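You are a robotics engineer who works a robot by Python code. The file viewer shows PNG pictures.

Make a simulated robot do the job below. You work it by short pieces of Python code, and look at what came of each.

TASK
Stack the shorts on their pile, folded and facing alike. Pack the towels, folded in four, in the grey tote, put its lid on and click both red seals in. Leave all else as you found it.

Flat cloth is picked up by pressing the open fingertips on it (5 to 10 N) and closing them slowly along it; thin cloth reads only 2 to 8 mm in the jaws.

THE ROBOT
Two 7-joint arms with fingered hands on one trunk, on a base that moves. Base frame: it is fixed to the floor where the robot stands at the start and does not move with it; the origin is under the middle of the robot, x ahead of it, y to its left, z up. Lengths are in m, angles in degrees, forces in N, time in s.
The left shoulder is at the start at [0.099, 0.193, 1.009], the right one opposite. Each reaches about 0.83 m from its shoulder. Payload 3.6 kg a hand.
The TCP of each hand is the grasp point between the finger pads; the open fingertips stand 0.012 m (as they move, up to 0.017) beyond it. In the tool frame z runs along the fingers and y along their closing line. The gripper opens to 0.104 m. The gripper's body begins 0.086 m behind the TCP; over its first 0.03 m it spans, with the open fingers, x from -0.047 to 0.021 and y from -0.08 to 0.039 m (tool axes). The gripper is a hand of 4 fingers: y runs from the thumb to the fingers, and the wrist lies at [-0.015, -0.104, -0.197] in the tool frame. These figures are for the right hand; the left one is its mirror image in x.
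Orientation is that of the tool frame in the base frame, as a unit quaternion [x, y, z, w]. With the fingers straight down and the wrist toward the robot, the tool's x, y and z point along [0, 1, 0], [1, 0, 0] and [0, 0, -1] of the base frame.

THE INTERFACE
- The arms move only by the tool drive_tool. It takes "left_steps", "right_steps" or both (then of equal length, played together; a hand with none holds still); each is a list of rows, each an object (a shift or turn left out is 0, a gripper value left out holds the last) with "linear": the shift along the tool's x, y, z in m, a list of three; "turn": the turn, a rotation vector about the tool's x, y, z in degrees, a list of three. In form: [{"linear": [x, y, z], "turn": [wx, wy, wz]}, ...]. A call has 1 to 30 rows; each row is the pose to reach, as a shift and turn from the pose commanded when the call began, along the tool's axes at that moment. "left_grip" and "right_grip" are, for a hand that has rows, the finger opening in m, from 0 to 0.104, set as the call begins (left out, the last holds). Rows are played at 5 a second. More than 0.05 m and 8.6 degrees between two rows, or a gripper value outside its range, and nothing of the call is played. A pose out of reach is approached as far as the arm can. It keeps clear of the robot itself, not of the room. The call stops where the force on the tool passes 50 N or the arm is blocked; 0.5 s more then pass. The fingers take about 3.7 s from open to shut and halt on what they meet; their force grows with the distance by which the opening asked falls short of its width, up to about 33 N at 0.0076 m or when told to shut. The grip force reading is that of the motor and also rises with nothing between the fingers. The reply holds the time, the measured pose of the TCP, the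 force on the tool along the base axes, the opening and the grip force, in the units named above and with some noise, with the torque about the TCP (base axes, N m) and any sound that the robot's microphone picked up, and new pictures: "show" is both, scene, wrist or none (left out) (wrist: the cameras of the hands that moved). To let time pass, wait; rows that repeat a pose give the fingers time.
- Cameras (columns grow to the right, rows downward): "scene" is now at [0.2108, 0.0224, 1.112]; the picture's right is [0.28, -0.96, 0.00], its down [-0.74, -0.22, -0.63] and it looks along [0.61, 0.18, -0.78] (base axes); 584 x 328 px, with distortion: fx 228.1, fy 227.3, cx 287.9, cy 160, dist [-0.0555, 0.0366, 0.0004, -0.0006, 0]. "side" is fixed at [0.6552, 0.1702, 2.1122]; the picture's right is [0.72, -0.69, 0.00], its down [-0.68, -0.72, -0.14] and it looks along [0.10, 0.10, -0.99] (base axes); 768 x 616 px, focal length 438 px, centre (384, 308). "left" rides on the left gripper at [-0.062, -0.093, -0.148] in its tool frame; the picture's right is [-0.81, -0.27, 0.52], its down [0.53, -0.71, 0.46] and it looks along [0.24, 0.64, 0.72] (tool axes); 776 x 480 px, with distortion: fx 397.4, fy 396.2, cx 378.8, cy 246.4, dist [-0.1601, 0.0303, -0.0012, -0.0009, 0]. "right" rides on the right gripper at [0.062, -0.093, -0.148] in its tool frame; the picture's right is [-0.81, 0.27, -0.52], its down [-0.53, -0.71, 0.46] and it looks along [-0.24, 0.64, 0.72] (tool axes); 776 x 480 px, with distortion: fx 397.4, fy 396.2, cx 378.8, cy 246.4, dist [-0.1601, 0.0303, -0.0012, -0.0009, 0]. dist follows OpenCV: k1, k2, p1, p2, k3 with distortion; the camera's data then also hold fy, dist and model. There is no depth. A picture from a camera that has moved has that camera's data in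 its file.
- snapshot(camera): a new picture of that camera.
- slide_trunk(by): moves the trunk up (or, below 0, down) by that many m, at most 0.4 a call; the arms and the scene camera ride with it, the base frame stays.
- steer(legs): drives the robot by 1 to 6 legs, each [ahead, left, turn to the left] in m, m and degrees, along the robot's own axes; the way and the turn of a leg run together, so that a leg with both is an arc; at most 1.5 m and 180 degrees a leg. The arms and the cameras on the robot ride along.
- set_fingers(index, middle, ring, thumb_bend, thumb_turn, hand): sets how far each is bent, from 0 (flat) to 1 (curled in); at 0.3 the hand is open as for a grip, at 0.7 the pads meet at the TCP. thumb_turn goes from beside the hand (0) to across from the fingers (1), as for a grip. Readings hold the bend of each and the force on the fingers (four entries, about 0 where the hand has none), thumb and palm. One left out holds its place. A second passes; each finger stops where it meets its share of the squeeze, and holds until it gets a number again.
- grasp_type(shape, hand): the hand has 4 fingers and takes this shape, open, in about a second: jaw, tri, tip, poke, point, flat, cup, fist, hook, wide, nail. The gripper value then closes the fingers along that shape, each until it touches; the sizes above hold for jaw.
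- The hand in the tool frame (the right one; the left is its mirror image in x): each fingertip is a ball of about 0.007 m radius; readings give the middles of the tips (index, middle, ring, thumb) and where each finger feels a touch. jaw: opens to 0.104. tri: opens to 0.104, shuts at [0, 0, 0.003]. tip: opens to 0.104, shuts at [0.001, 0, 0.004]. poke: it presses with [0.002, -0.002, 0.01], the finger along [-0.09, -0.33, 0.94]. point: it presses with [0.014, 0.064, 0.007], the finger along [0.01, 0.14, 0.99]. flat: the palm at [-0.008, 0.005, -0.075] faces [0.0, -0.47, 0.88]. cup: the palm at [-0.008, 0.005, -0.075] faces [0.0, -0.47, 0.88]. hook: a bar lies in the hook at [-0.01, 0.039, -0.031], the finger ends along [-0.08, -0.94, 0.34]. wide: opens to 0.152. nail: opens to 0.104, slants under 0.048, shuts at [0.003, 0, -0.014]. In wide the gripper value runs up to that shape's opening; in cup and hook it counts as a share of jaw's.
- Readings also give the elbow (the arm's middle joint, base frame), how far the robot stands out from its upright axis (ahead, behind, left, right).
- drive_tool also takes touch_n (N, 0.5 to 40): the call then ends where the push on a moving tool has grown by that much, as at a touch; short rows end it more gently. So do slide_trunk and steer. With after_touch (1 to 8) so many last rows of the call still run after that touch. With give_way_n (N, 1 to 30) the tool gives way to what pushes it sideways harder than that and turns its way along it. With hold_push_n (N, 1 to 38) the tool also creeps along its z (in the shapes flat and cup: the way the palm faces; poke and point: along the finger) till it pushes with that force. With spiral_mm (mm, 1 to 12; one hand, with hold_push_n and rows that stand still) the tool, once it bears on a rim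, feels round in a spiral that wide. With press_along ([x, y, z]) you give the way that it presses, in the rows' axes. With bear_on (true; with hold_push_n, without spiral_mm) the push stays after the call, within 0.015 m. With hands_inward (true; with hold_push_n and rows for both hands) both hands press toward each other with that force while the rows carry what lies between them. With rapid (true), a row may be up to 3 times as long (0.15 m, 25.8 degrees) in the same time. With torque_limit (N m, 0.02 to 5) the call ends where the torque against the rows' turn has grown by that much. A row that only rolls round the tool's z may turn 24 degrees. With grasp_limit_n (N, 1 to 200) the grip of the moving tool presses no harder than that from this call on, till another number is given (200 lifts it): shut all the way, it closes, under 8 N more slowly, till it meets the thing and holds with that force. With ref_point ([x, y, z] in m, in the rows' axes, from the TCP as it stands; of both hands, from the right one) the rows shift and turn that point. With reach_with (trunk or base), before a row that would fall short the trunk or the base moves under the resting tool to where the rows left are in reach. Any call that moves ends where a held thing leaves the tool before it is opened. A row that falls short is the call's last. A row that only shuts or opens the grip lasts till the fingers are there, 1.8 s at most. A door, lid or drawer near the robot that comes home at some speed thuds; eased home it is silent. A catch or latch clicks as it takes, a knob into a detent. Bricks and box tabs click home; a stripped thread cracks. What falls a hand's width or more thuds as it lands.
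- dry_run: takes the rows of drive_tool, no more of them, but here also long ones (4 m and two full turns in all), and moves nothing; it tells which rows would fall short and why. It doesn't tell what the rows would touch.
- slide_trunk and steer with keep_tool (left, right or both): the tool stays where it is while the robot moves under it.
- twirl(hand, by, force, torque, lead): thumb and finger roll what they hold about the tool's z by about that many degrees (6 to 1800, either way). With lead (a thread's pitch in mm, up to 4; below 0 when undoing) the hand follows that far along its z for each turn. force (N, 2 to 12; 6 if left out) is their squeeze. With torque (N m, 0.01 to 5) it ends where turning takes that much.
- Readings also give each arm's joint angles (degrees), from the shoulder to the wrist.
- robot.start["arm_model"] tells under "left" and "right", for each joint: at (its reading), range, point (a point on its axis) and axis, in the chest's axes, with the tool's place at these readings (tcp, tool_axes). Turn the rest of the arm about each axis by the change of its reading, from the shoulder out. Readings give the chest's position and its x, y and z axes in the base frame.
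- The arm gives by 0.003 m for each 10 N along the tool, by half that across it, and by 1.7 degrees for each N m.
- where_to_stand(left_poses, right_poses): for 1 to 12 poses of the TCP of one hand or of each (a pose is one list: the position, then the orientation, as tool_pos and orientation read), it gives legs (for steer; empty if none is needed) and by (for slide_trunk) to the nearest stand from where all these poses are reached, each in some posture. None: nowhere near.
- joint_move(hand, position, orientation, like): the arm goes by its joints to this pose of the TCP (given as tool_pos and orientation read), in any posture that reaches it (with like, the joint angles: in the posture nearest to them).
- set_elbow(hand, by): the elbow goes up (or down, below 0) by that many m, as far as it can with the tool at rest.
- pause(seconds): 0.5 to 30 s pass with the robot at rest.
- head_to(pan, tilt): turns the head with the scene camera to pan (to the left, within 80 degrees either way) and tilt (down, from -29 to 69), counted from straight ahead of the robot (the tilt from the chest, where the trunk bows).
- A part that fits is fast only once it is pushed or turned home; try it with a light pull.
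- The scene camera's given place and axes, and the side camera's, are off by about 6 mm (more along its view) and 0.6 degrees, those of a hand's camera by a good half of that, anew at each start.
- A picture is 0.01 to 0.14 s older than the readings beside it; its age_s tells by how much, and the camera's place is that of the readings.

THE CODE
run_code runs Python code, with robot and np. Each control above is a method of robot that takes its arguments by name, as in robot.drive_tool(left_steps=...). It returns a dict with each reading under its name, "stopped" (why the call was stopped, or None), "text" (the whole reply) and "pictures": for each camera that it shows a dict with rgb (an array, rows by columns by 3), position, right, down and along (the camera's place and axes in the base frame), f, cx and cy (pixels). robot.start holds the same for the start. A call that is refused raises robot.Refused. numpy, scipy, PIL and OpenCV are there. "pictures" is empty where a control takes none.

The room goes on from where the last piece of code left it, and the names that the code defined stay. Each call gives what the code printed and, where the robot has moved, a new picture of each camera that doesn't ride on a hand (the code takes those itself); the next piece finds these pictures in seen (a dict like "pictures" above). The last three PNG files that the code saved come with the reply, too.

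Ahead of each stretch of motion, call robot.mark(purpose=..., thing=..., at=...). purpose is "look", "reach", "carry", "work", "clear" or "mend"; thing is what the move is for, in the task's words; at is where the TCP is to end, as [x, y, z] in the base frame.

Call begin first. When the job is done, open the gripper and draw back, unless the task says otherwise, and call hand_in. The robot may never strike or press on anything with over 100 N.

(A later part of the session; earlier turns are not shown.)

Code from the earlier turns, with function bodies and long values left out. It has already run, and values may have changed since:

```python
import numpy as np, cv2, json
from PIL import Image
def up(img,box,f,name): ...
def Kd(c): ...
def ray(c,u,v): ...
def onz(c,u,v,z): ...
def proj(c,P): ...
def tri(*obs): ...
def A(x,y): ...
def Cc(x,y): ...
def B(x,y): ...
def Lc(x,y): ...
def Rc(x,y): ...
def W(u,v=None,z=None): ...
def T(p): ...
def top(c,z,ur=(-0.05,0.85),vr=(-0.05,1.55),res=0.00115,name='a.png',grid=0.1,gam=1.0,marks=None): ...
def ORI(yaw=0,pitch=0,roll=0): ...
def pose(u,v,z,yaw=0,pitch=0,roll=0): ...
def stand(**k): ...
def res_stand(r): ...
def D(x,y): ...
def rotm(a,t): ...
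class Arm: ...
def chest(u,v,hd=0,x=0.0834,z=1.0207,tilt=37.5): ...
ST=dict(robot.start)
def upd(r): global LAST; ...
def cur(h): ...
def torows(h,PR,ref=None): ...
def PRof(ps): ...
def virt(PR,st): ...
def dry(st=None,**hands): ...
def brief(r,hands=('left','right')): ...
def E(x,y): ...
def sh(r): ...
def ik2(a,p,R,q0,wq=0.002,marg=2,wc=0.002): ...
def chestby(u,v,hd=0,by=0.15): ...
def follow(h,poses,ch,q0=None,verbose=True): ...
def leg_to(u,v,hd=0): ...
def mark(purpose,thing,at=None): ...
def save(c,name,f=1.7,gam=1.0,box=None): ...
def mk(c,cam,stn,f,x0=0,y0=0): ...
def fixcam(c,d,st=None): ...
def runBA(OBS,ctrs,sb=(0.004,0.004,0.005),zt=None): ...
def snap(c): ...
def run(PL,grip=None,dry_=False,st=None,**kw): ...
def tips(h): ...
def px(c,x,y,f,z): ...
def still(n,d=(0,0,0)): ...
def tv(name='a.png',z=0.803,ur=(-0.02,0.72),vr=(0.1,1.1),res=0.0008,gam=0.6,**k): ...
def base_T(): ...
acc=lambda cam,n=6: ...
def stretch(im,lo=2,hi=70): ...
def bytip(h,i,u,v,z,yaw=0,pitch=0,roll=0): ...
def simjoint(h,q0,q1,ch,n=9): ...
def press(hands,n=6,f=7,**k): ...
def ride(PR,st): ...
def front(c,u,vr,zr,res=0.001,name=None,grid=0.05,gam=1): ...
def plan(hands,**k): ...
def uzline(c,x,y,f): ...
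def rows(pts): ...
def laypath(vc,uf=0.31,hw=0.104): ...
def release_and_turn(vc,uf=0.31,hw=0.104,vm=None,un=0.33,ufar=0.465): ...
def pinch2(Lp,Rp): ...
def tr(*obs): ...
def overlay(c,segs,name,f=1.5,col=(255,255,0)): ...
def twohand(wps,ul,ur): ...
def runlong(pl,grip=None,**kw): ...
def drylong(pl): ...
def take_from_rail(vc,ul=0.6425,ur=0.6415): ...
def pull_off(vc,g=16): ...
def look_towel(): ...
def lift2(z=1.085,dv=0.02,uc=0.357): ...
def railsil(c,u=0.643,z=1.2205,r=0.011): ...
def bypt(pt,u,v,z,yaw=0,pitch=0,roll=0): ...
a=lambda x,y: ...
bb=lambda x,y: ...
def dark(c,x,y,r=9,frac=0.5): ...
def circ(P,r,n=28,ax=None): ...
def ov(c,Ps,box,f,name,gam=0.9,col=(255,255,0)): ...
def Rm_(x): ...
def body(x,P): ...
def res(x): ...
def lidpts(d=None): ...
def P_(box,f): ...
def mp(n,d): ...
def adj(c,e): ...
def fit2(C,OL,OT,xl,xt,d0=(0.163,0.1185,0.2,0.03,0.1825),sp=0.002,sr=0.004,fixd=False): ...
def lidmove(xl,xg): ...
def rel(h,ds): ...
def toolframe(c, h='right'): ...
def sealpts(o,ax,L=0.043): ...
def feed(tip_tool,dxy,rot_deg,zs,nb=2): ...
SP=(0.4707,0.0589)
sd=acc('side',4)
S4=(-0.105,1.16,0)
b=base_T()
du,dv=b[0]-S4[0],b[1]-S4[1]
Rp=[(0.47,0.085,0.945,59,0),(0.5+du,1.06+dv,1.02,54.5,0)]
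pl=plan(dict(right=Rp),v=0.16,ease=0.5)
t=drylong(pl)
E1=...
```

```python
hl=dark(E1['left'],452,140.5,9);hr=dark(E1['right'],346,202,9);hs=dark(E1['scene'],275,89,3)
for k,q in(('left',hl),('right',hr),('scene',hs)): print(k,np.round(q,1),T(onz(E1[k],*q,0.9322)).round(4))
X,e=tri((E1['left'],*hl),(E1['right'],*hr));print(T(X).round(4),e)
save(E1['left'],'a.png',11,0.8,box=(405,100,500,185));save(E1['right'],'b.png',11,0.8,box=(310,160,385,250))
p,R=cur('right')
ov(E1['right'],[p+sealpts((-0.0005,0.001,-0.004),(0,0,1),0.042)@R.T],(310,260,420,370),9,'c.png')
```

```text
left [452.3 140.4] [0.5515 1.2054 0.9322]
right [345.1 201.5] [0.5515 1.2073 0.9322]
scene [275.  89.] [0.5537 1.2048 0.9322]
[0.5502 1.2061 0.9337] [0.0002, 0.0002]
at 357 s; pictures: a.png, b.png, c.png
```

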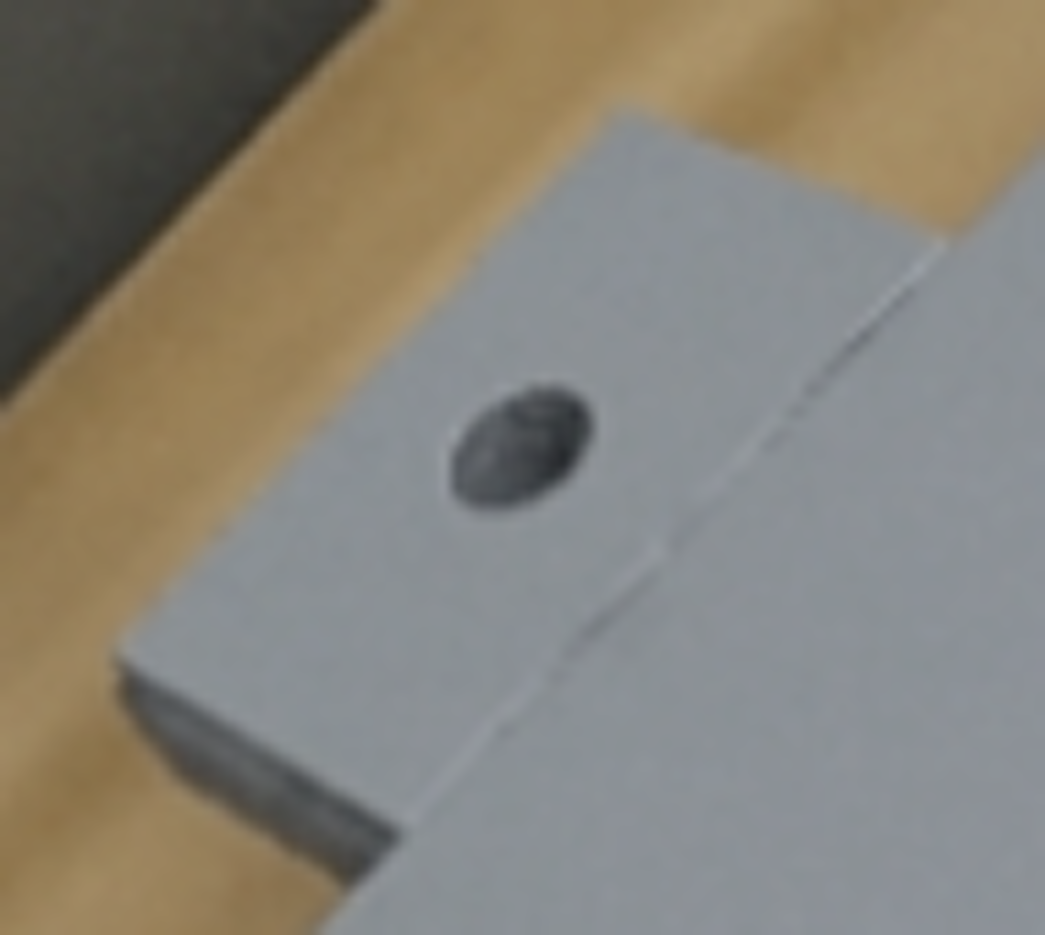

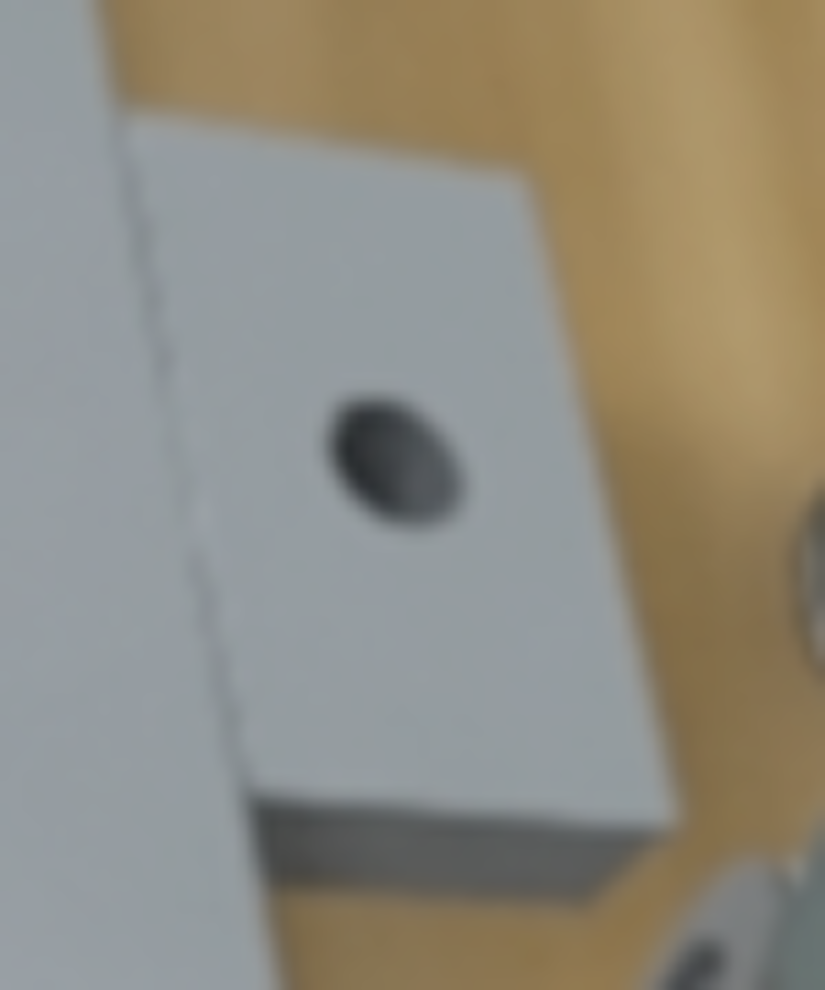

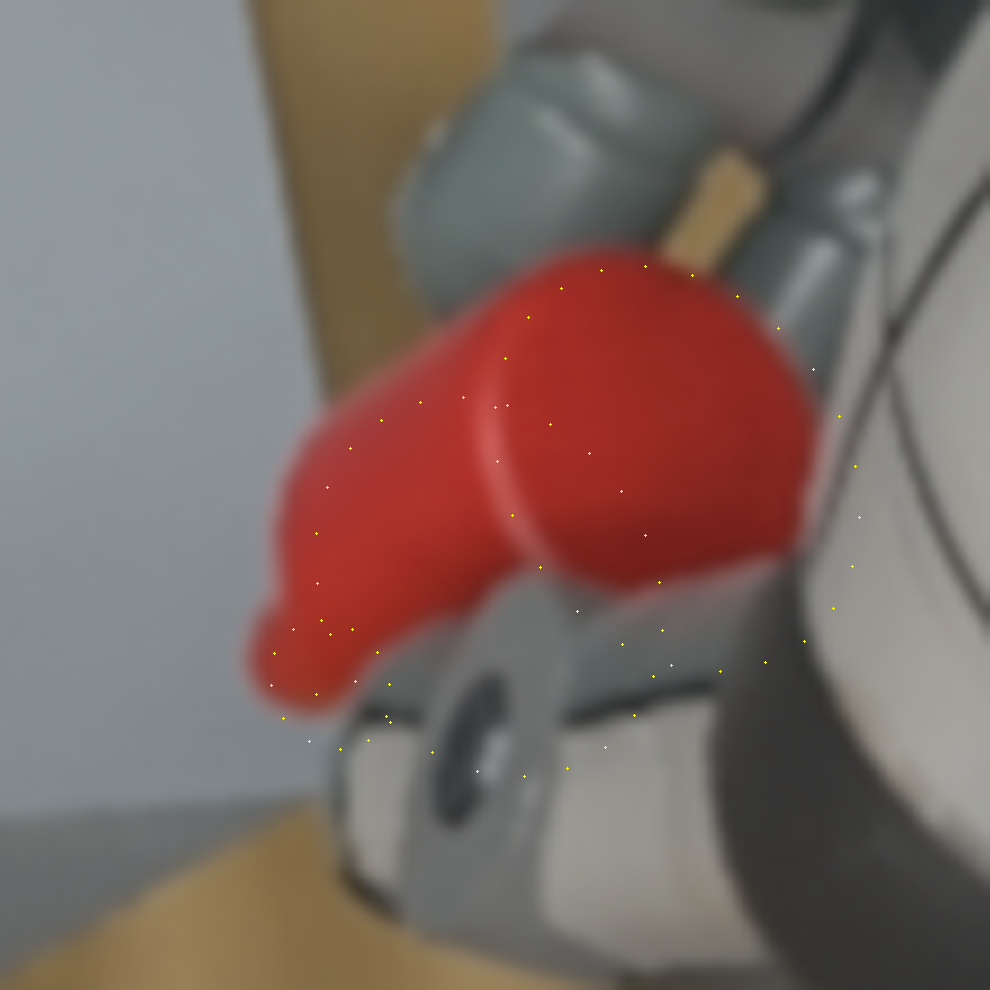

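```python
Lp=[(0.424,1.29,0.975,-20,0),(0.42,1.275,0.9465,-20,0)]
Rp=[(0.54,1.18,1.005,55,0),(0.552,1.2048,0.9805,55,0)]
pl=plan(dict(left=Lp,right=Rp),v=0.085,ease=0.75);t=drylong(pl);print(len(pl['right']),t)
if t.startswith('every'):
    mark('carry','red seals',Rp[-1])
    r=run(pl)
    mark('work','lid',(0.42,1.275,0.943))
    r=press(['left'],5,10,bear_on=True)
    E2={k:acc(k,8) for k in('left','right','scene')}
    q=proj(E2['left'],W(0.551,1.206,0.95)[None])[0].astype(int);bl=(q[0]-55,max(q[1]-55,0),q[0]+55,max(q[1]-55,0)+110);print(bl)
    save(E2['left'],'a.png',9,0.8,box=bl);save(E2['right'],'b.png',9,0.8,box=(310,270,420,380));save(E2['scene'],'c.png',20,0.9,box=(252,55,300,103))
```

```text
12 every row is in reach
t 359.6 stopped: None
left T [0.4202 1.2746 0.9463] F [-0.2  0.3  0.2] w 0.0454 gf 0.1 q [116, 48, -89, 116, 59, -66, 53] ff [0.0, 0.0, 0.1, 0.0, 0.1, 0.0]
right T [0.5517 1.205  0.9802] F [0.6 1.  0.5] w 0.0148 gf 11.2 q [115, 13, -76, 57, 87, -62, -13] ff [5.4, 6.3, 0.1, 0.1, 10.0, 0.0]
    left joints allow a turn about the tool's z of: [190.0, -100.0] | right joints allow a turn about the tool's z of: [110.0, -20.0]
t 361.0 stopped: None
left T [0.4203 1.2745 0.9462] F [-0.1  0.5 10.4] w 0.0434 gf 0.0 q [116, 48, -89, 116, 59, -66, 53] ff [2.0, 0.1, 0.0, 0.0, 8.3, 0.0]
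    left joints allow a turn about the tool's z of: [190.0, -100.0]
(np.int64(289), np.int64(66), np.int64(399), np.int64(176))
at 361 s; pictures: scene, side, a.png, b.png, c.png
```

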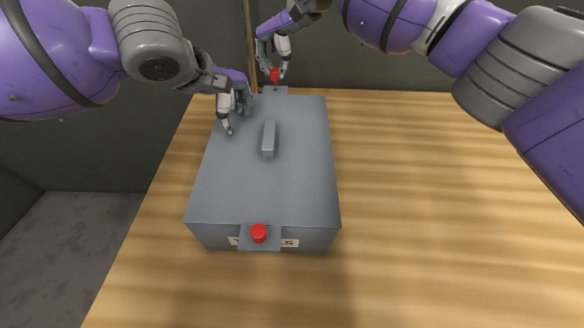

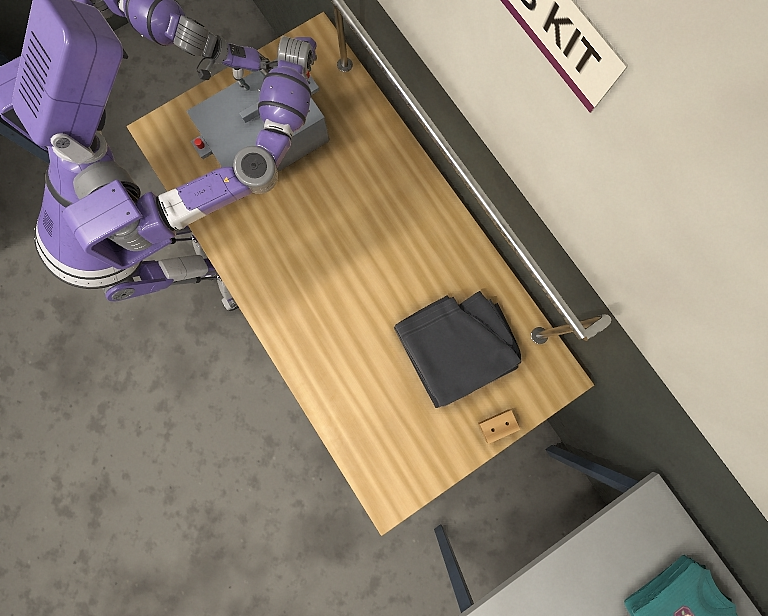

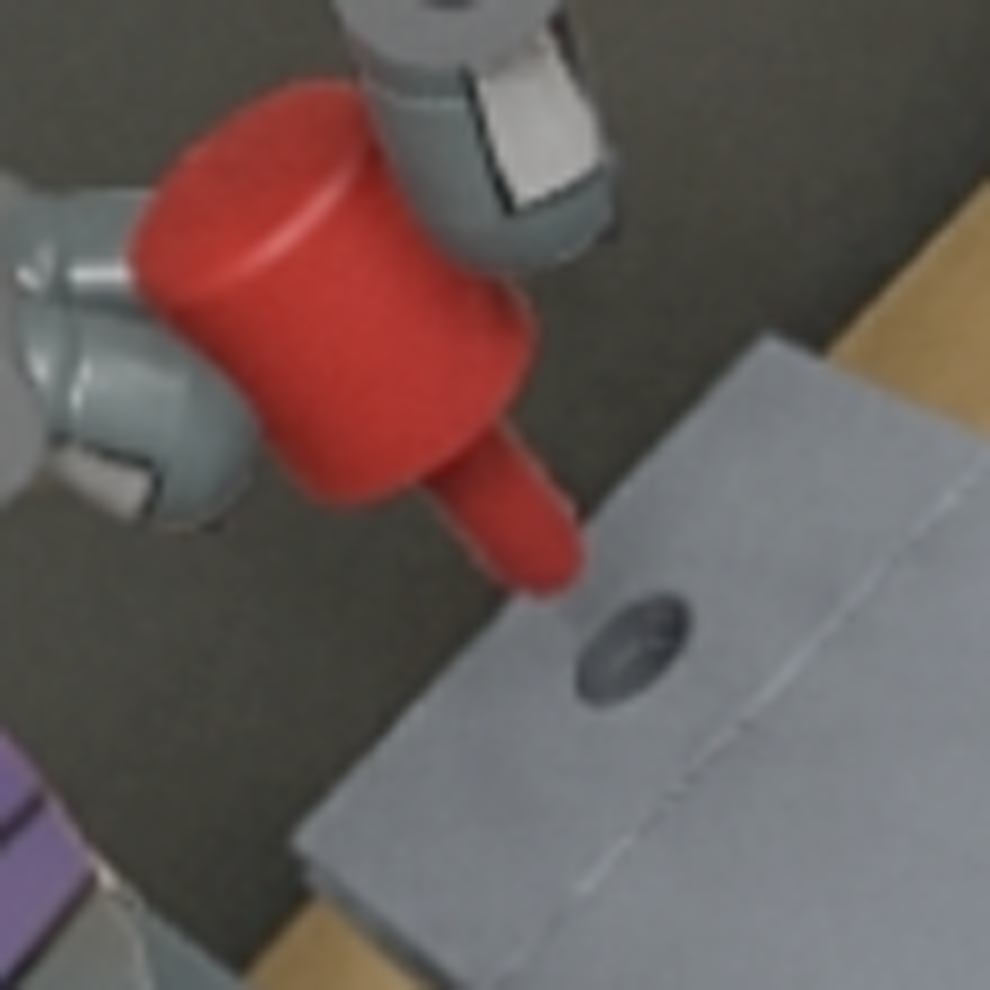

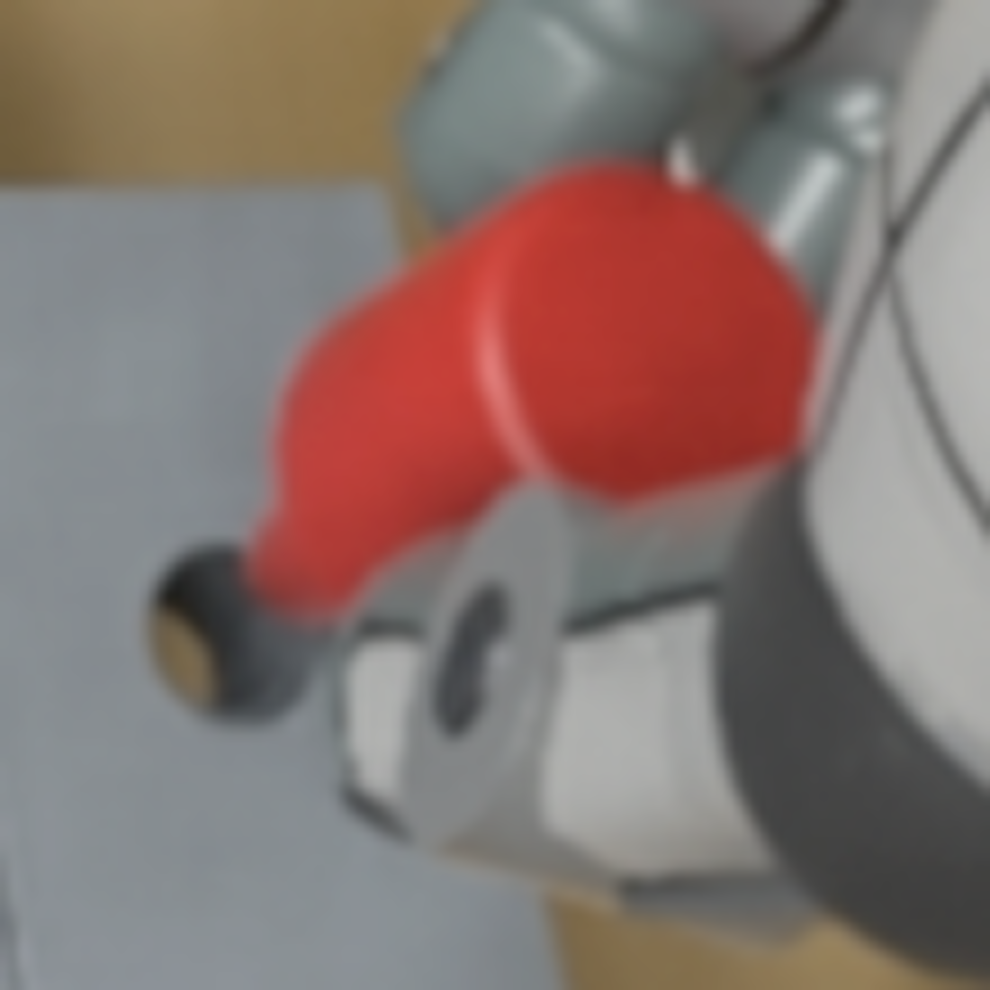

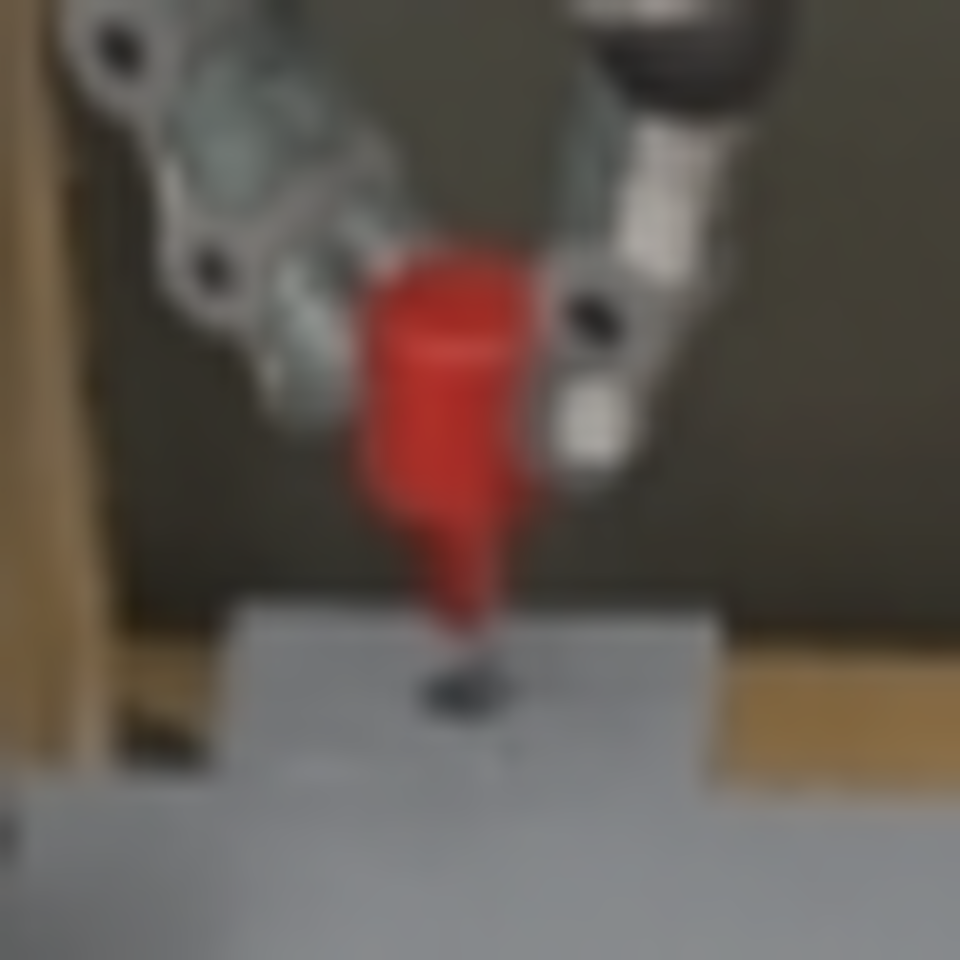

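```python
l6=P_((289,66),9);r6=P_((310,270),9);s6=P_((252,55),20)
H,e1=tri((E2['left'],*l6(633,650)),(E2['right'],*r6(235,635)));TP,e2=tri((E2['left'],*l6(556,573)),(E2['right'],*r6(298,578)));HT,e3=tri((E2['left'],*l6(255,186)),(E2['right'],*r6(655,350)))
print('hole',T(H).round(4),e1,'tip',T(TP).round(4),e2,'top',T(HT).round(4),e3);print('tip-hole',(T(TP)-T(H)).round(4),'top-tip',(T(HT)-T(TP)).round(4))
z0=T(H)[2];zt=T(TP)[2]
for k,h,t_ in(('left',l6(633,650),l6(556,573)),('right',r6(235,635),r6(298,578)),('scene',s6(468,688),s6(462,628))): print(k,(T(onz(E2[k],*t_,zt))-T(onz(E2[k],*h,z0))).round(4))
p,R=cur('right');print((R.T@(TP-p)).round(4))
```

```text
hole [0.5523 1.2058 0.9316] [0.0006, 0.0006] tip [0.5516 1.2065 0.9423] [0.0005, 0.0005] top [0.5502 1.2055 0.9842] [0.0013, 0.0013]
tip-hole [-0.0007  0.0007  0.0107] top-tip [-0.0013 -0.001   0.0419]
left [-0.0007  0.0008  0.0107]
right [-0.0008  0.0006  0.0107]
scene [-0.0035  0.0002  0.0107]
[0.001  0.0016 0.0384]
at 361 s; pictures: none, as the robot has not moved
```

```python
zs=[0.003,0.007,0.011,0.015,0.019,0.023,0.026,0.029,0.031,0.033,0.035]
PR=feed((0.001,0.001,0.038),(0.0007,-0.0006),(-0.7,1.0,0),zs)
p0=T(cur('right')[0])
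mark('work','red seals',T(PR[-2][0]))
r=run(dict(right=PR),touch_n=7);d=T(cur('right')[0])-p0;print(d,ST['right_fingertips'])
save(acc('left',4),'a.png',8,0.8,box=(289,76,399,186))
if d[2]<-0.027 and np.hypot(*ST['right_wrist_force'][:2])<5:
    p1=T(cur('right')[0])
    r=upd(robot.drive_tool(right_steps=rel('right',[(0,0,-z) for z in np.arange(0.001,0.0155,0.0018)]),right_grip=0,grasp_limit_n=200,touch_n=30));brief(r);print(T(cur('right')[0])-p1,ST['right_fingertips'])
    save(acc('left',4),'b.png',8,0.8,box=(289,76,399,186))
```

```text
t 364.0 stopped: stopped in row 11 (right hand): the force on the tool changed by as much as was asked; the commanded pose now lies on the row's line, as far along as the tool got
right T [0.5533 1.205  0.9511] F [2.  1.2 2.4] w 0.0131 gf 16.3 q [112, 12, -76, 55, 86, -61, -15] ff [8.4, 10.1, 0.1, 0.0, 14.5, 0.0]
    right joints allow a turn about the tool's z of: [100.0, -20.0] | stopped in row 11 (right hand): the force on the tool changed by as much as was asked; the commanded pose now lies on the row's line, as far along as the tool got
[ 0.0020681   0.00036466 -0.0296    ] [[0.0085, 0.012, 0.003], [-0.0092, 0.0105, 0.0034], [-0.025, -0.0042, -0.066], [-0.0014, -0.0168, 0.0025]]
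t 366.1 stopped: None
left T [0.4195 1.2745 0.9459] F [ 0.4  1.1 10.4] w 0.0443 gf 0.1 q [116, 48, -88, 116, 59, -66, 53] ff [0.7, 0.0, 0.0, 0.0, 9.6, 0.0]
right T [0.5539 1.2042 0.9483] F [ 2.4 -2.9 22.7] w 0.0106 gf 32.5 q [112, 12, -75, 54, 86, -60, -15] ff [11.7, 19.0, 0.1, 0.0, 35.4, 0.1]
    right joints allow a turn about the tool's z of: [100.0, -20.0] | heard: snap
[ 0.00064869 -0.0007995  -0.0028    ] [[0.0118, 0.0094, 0.0028], [-0.0092, 0.0105, 0.0034], [-0.025, -0.0042, -0.066], [-0.0015, -0.0146, 0.0011]]
at 366 s; pictures: scene, side, a.png, b.png
```

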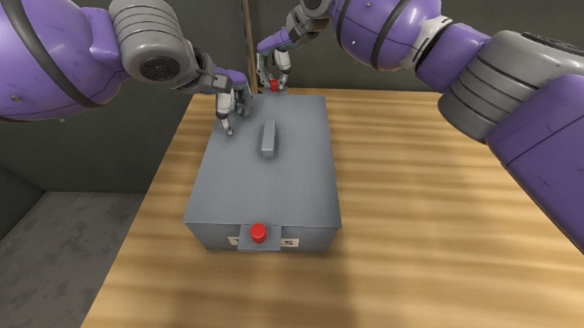

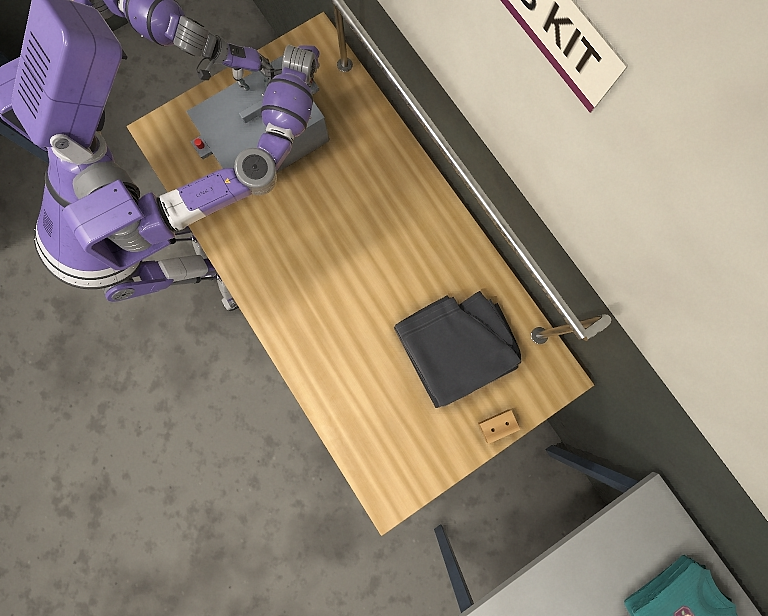

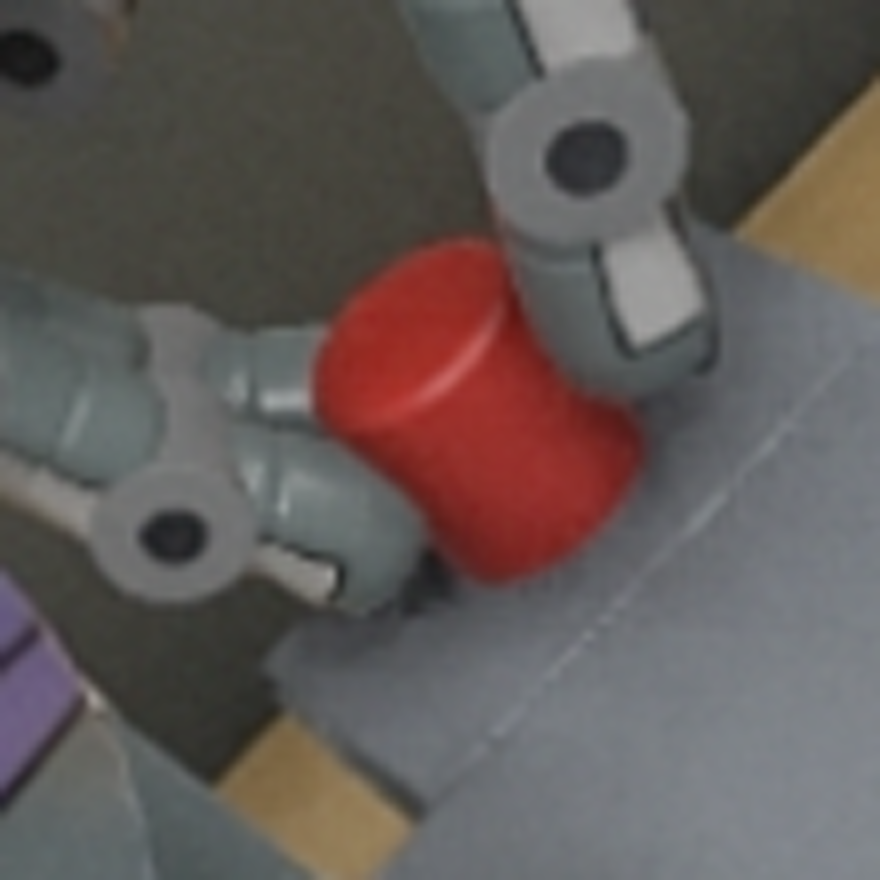

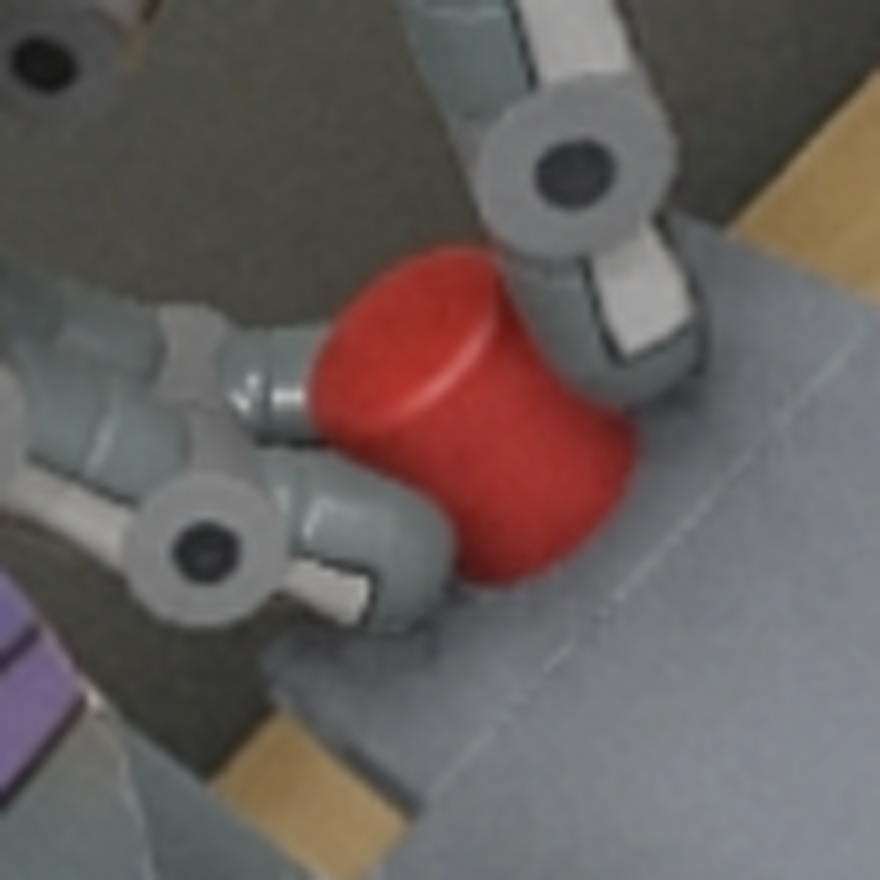

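```python
p0=T(cur('right')[0])
mark('work','red seals',p0+[0,0,0.001])
r=upd(robot.drive_tool(right_steps=rel('right',[(0,0,z) for z in (0.005,0.010,0.014,0.0165,0.018)])));brief(r);print(T(cur('right')[0])-p0,ST['right_fingertips'])
save(acc('left',4),'a.png',8,0.8,box=(289,76,399,186))
```

```text
t 367.3 stopped: None
left T [0.421  1.2744 0.9458] F [-0.5  0.3 10.9] w 0.0454 gf 0.0 q [116, 48, -88, 116, 59, -66, 53] ff [1.6, 0.0, 0.0, 0.0, 9.2, 0.0]
right T [0.5535 1.2038 0.9496] F [ 1.6 -0.4 -6.9] w 0.0095 gf 33.4 q [112, 12, -75, 54, 86, -62, -15] ff [11.3, 15.3, 0.1, 0.0, 28.5, 0.0]
    right joints allow a turn about the tool's z of: [100.0, -20.0]
[-0.00044031 -0.00038227  0.0013    ] [[0.0122, 0.009, 0.0032], [-0.009, 0.0119, 0.0042], [-0.025, -0.0042, -0.066], [-0.0015, -0.0146, 0.0011]]
at 367 s; pictures: scene, side, a.png
```

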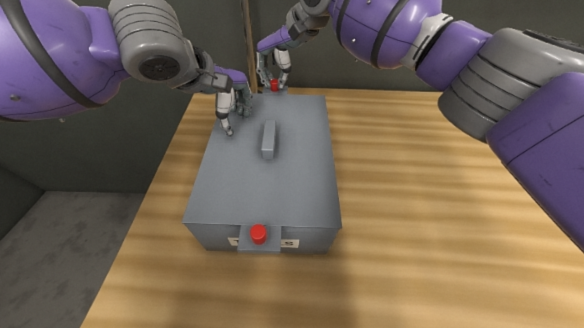

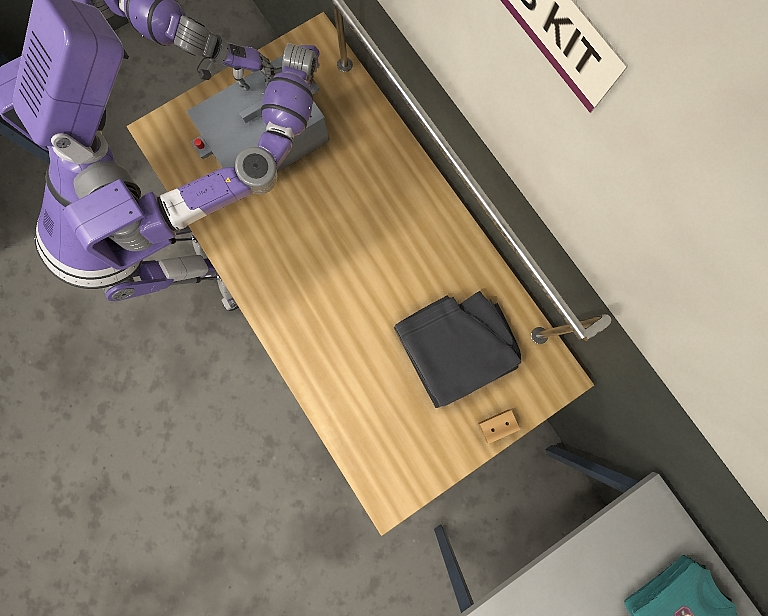

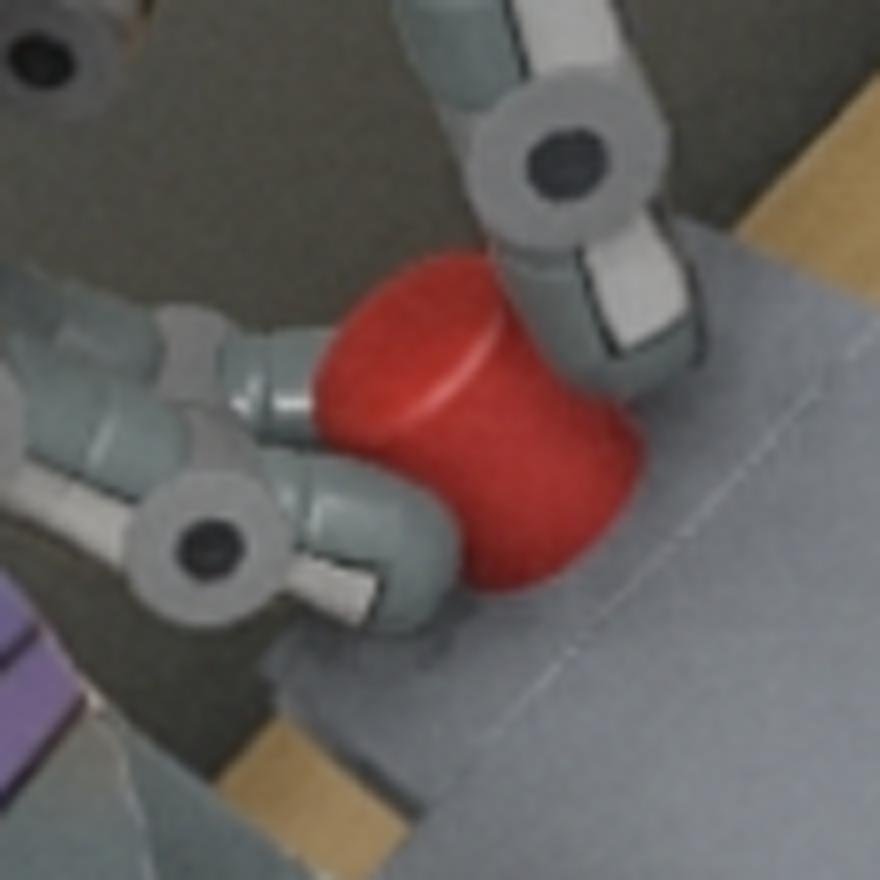

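```python
pl_,pr_=T(cur('left')[0]),T(cur('right')[0])
mark('clear','red seals',(0.39,1.0,1.06))
r=upd(robot.drive_tool(right_steps=rel('right',[(0,0,-0.002),(0,0,-0.003),(0,0,-0.0025),(0,0,-0.001)]),right_grip=0.06));brief(r)
if ST['right_gripper_width']>0.028:
    Lp=[(pl_[0],pl_[1],0.975,-20,0),(0.41,1.31,1.03,-20,3),(0.40,1.35,1.06,-20,6)]
    Rp=[(pr_[0],pr_[1],0.99,55,0),(0.49,1.12,1.035,48,3),(0.41,0.99,1.06,35,6)]
    pl=plan(dict(left=Lp,right=Rp),v=0.14,ease=0.6);t=drylong(pl);print(len(pl['left']),t)
    if t.startswith('every'):
        r=runlong(pl,grip=dict(left=0.08,right=0.08))
        G={k:acc(k,8) for k in('left','right','scene','side')}
        save(G['scene'],'a.png',4,0.9,box=(160,60,370,270));save(G['right'],'b.png',1.4,0.8);top(G['side'],0.81,(-0.1,0.85),(-0.05,1.55),0.0012,'c.png',0.1,0.8)
```

```text
t 368.7 stopped: None
left T [0.4207 1.2746 0.9457] F [ 0.1  0.5 10.3] w 0.0455 gf 0.1 q [116, 48, -88, 116, 59, -66, 53] ff [2.3, 0.0, 0.1, 0.1, 8.1, 0.0]
right T [0.5532 1.2053 0.9528] F [1.  1.4 0.3] w 0.0554 gf 0.1 q [112, 12, -75, 54, 86, -62, -15] ff [0.0, 0.0, 0.0, 0.0, 0.0, 0.1]
    right joints allow a turn about the tool's z of: [100.0, -20.0]
15 every row is in reach
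t 372.2 stopped: None
left T [0.3997 1.3501 1.055 ] F [-0.2 -0.   0.1] w 0.0803 gf 0.0 q [125, 64, -79, 122, 74, -69, 41] ff [0.1, 0.1, 0.0, 0.0, 0.1, 0.0]
right T [0.4096 0.9897 1.0596] F [0.7 0.8 0.6] w 0.0758 gf 0.0 q [115, 64, -68, 116, 84, -67, 18] ff [0.0, 0.0, 0.0, 0.1, 0.1, 0.1]
    left joints allow a turn about the tool's z of: [190.0, -140.0] | right joints allow a turn about the tool's z of: [170.0, -170.0]
at 372 s; pictures: scene, side, a.png, b.png, c.png
```

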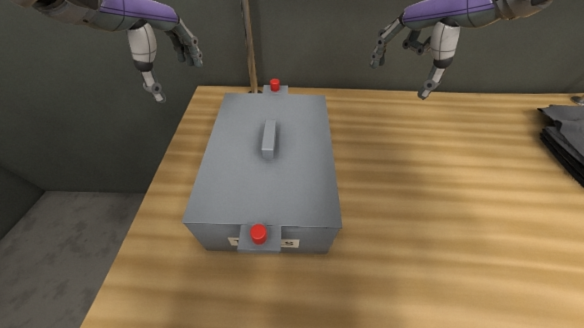

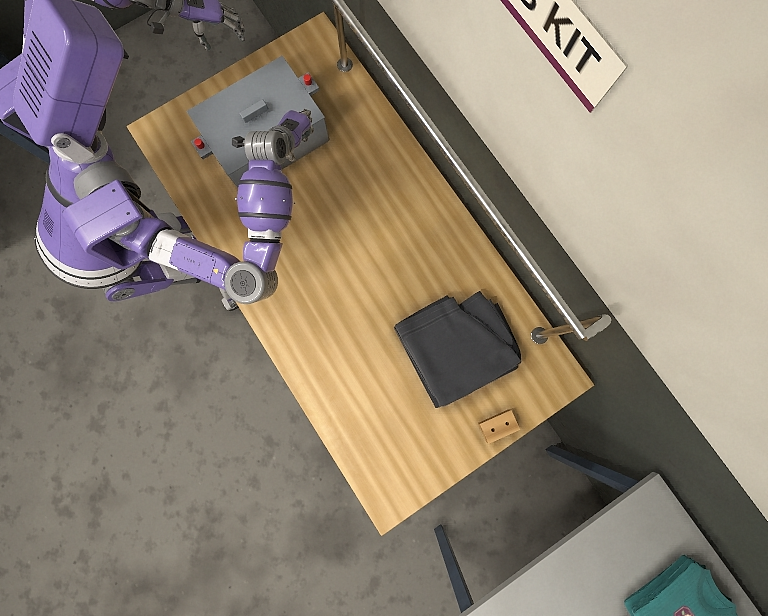

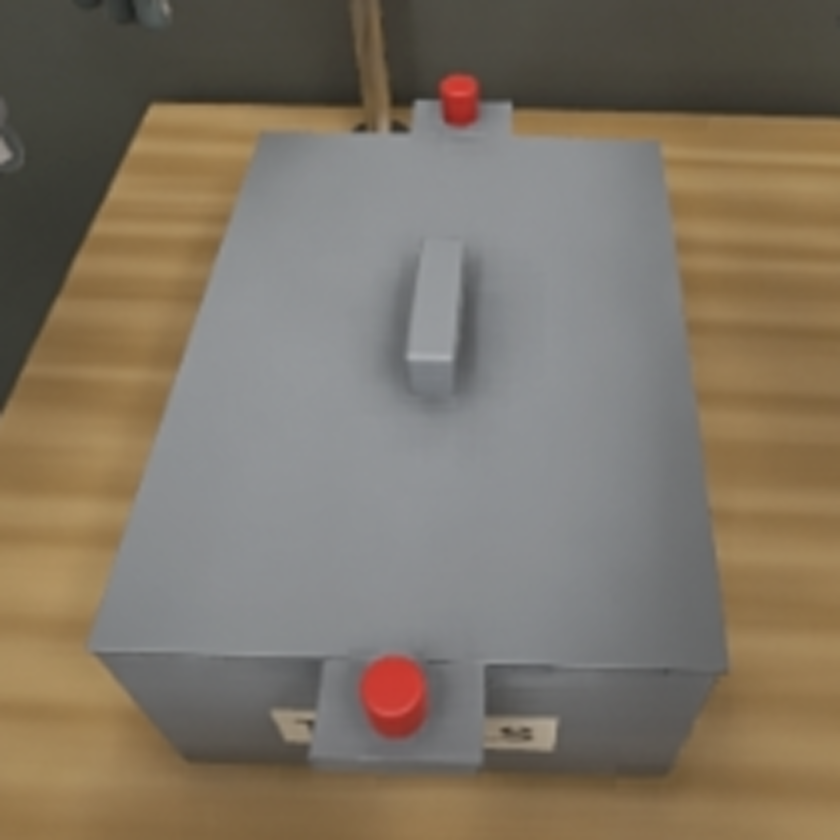

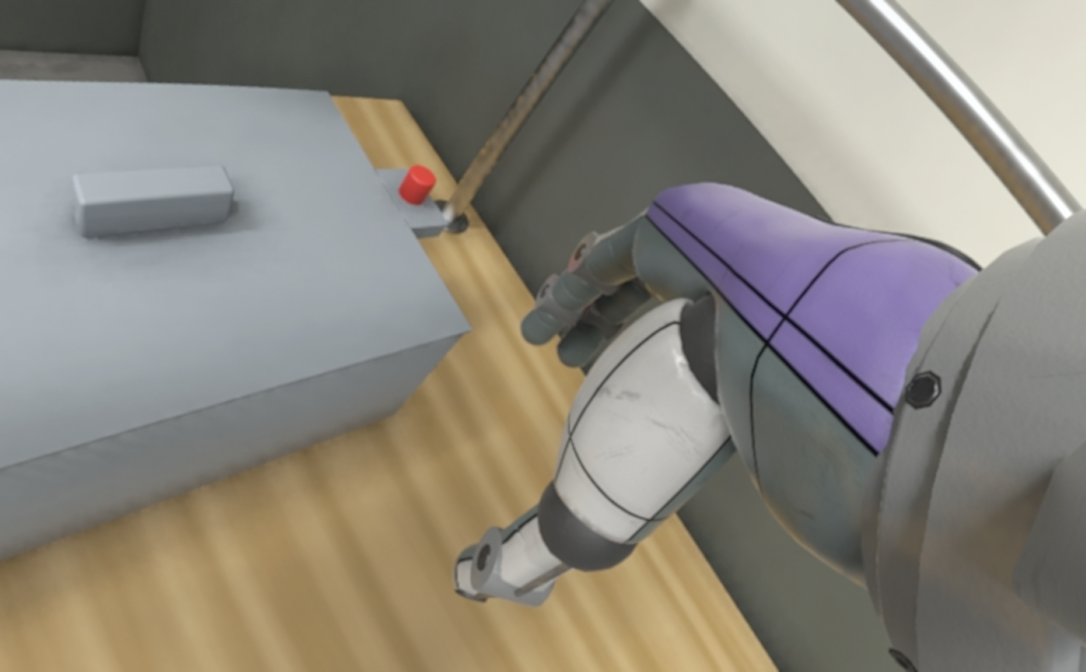

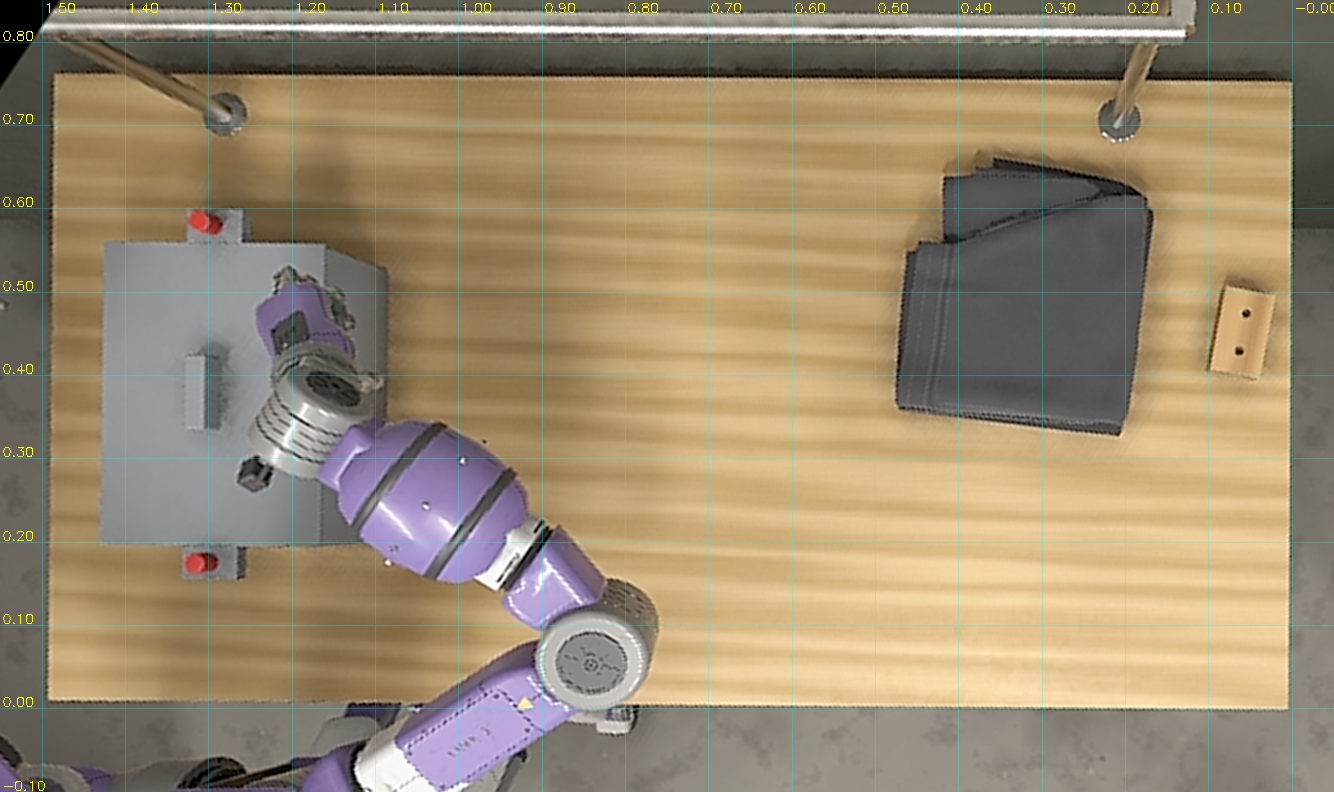

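```python
s0=robot.start['pictures']['side']['rgb'];s1=G['side']['rgb']
Image.fromarray(np.hstack([s0,s1])).save('a.png')
def sealov(c,u,v,f=12,r=32):
    q=proj(c,W(u,v,0.942)[None])[0].astype(int);bx=(max(q[0]-r,0),max(q[1]-r,0),max(q[0]-r,0)+2*r,max(q[1]-r,0)+2*r)
    return ov(c,[circ(W(u,v,0.9522),0.011),circ(W(u,v,0.9322),0.011)],bx,8,None)
Image.fromarray(np.hstack([sealov(G['scene'],0.1875,1.2103),sealov(G['right'],0.5515,1.2068),sealov(G['left'],0.5518,1.2056)])).save('b.png')
```

```text
at 372 s; pictures: a.png, b.png
```

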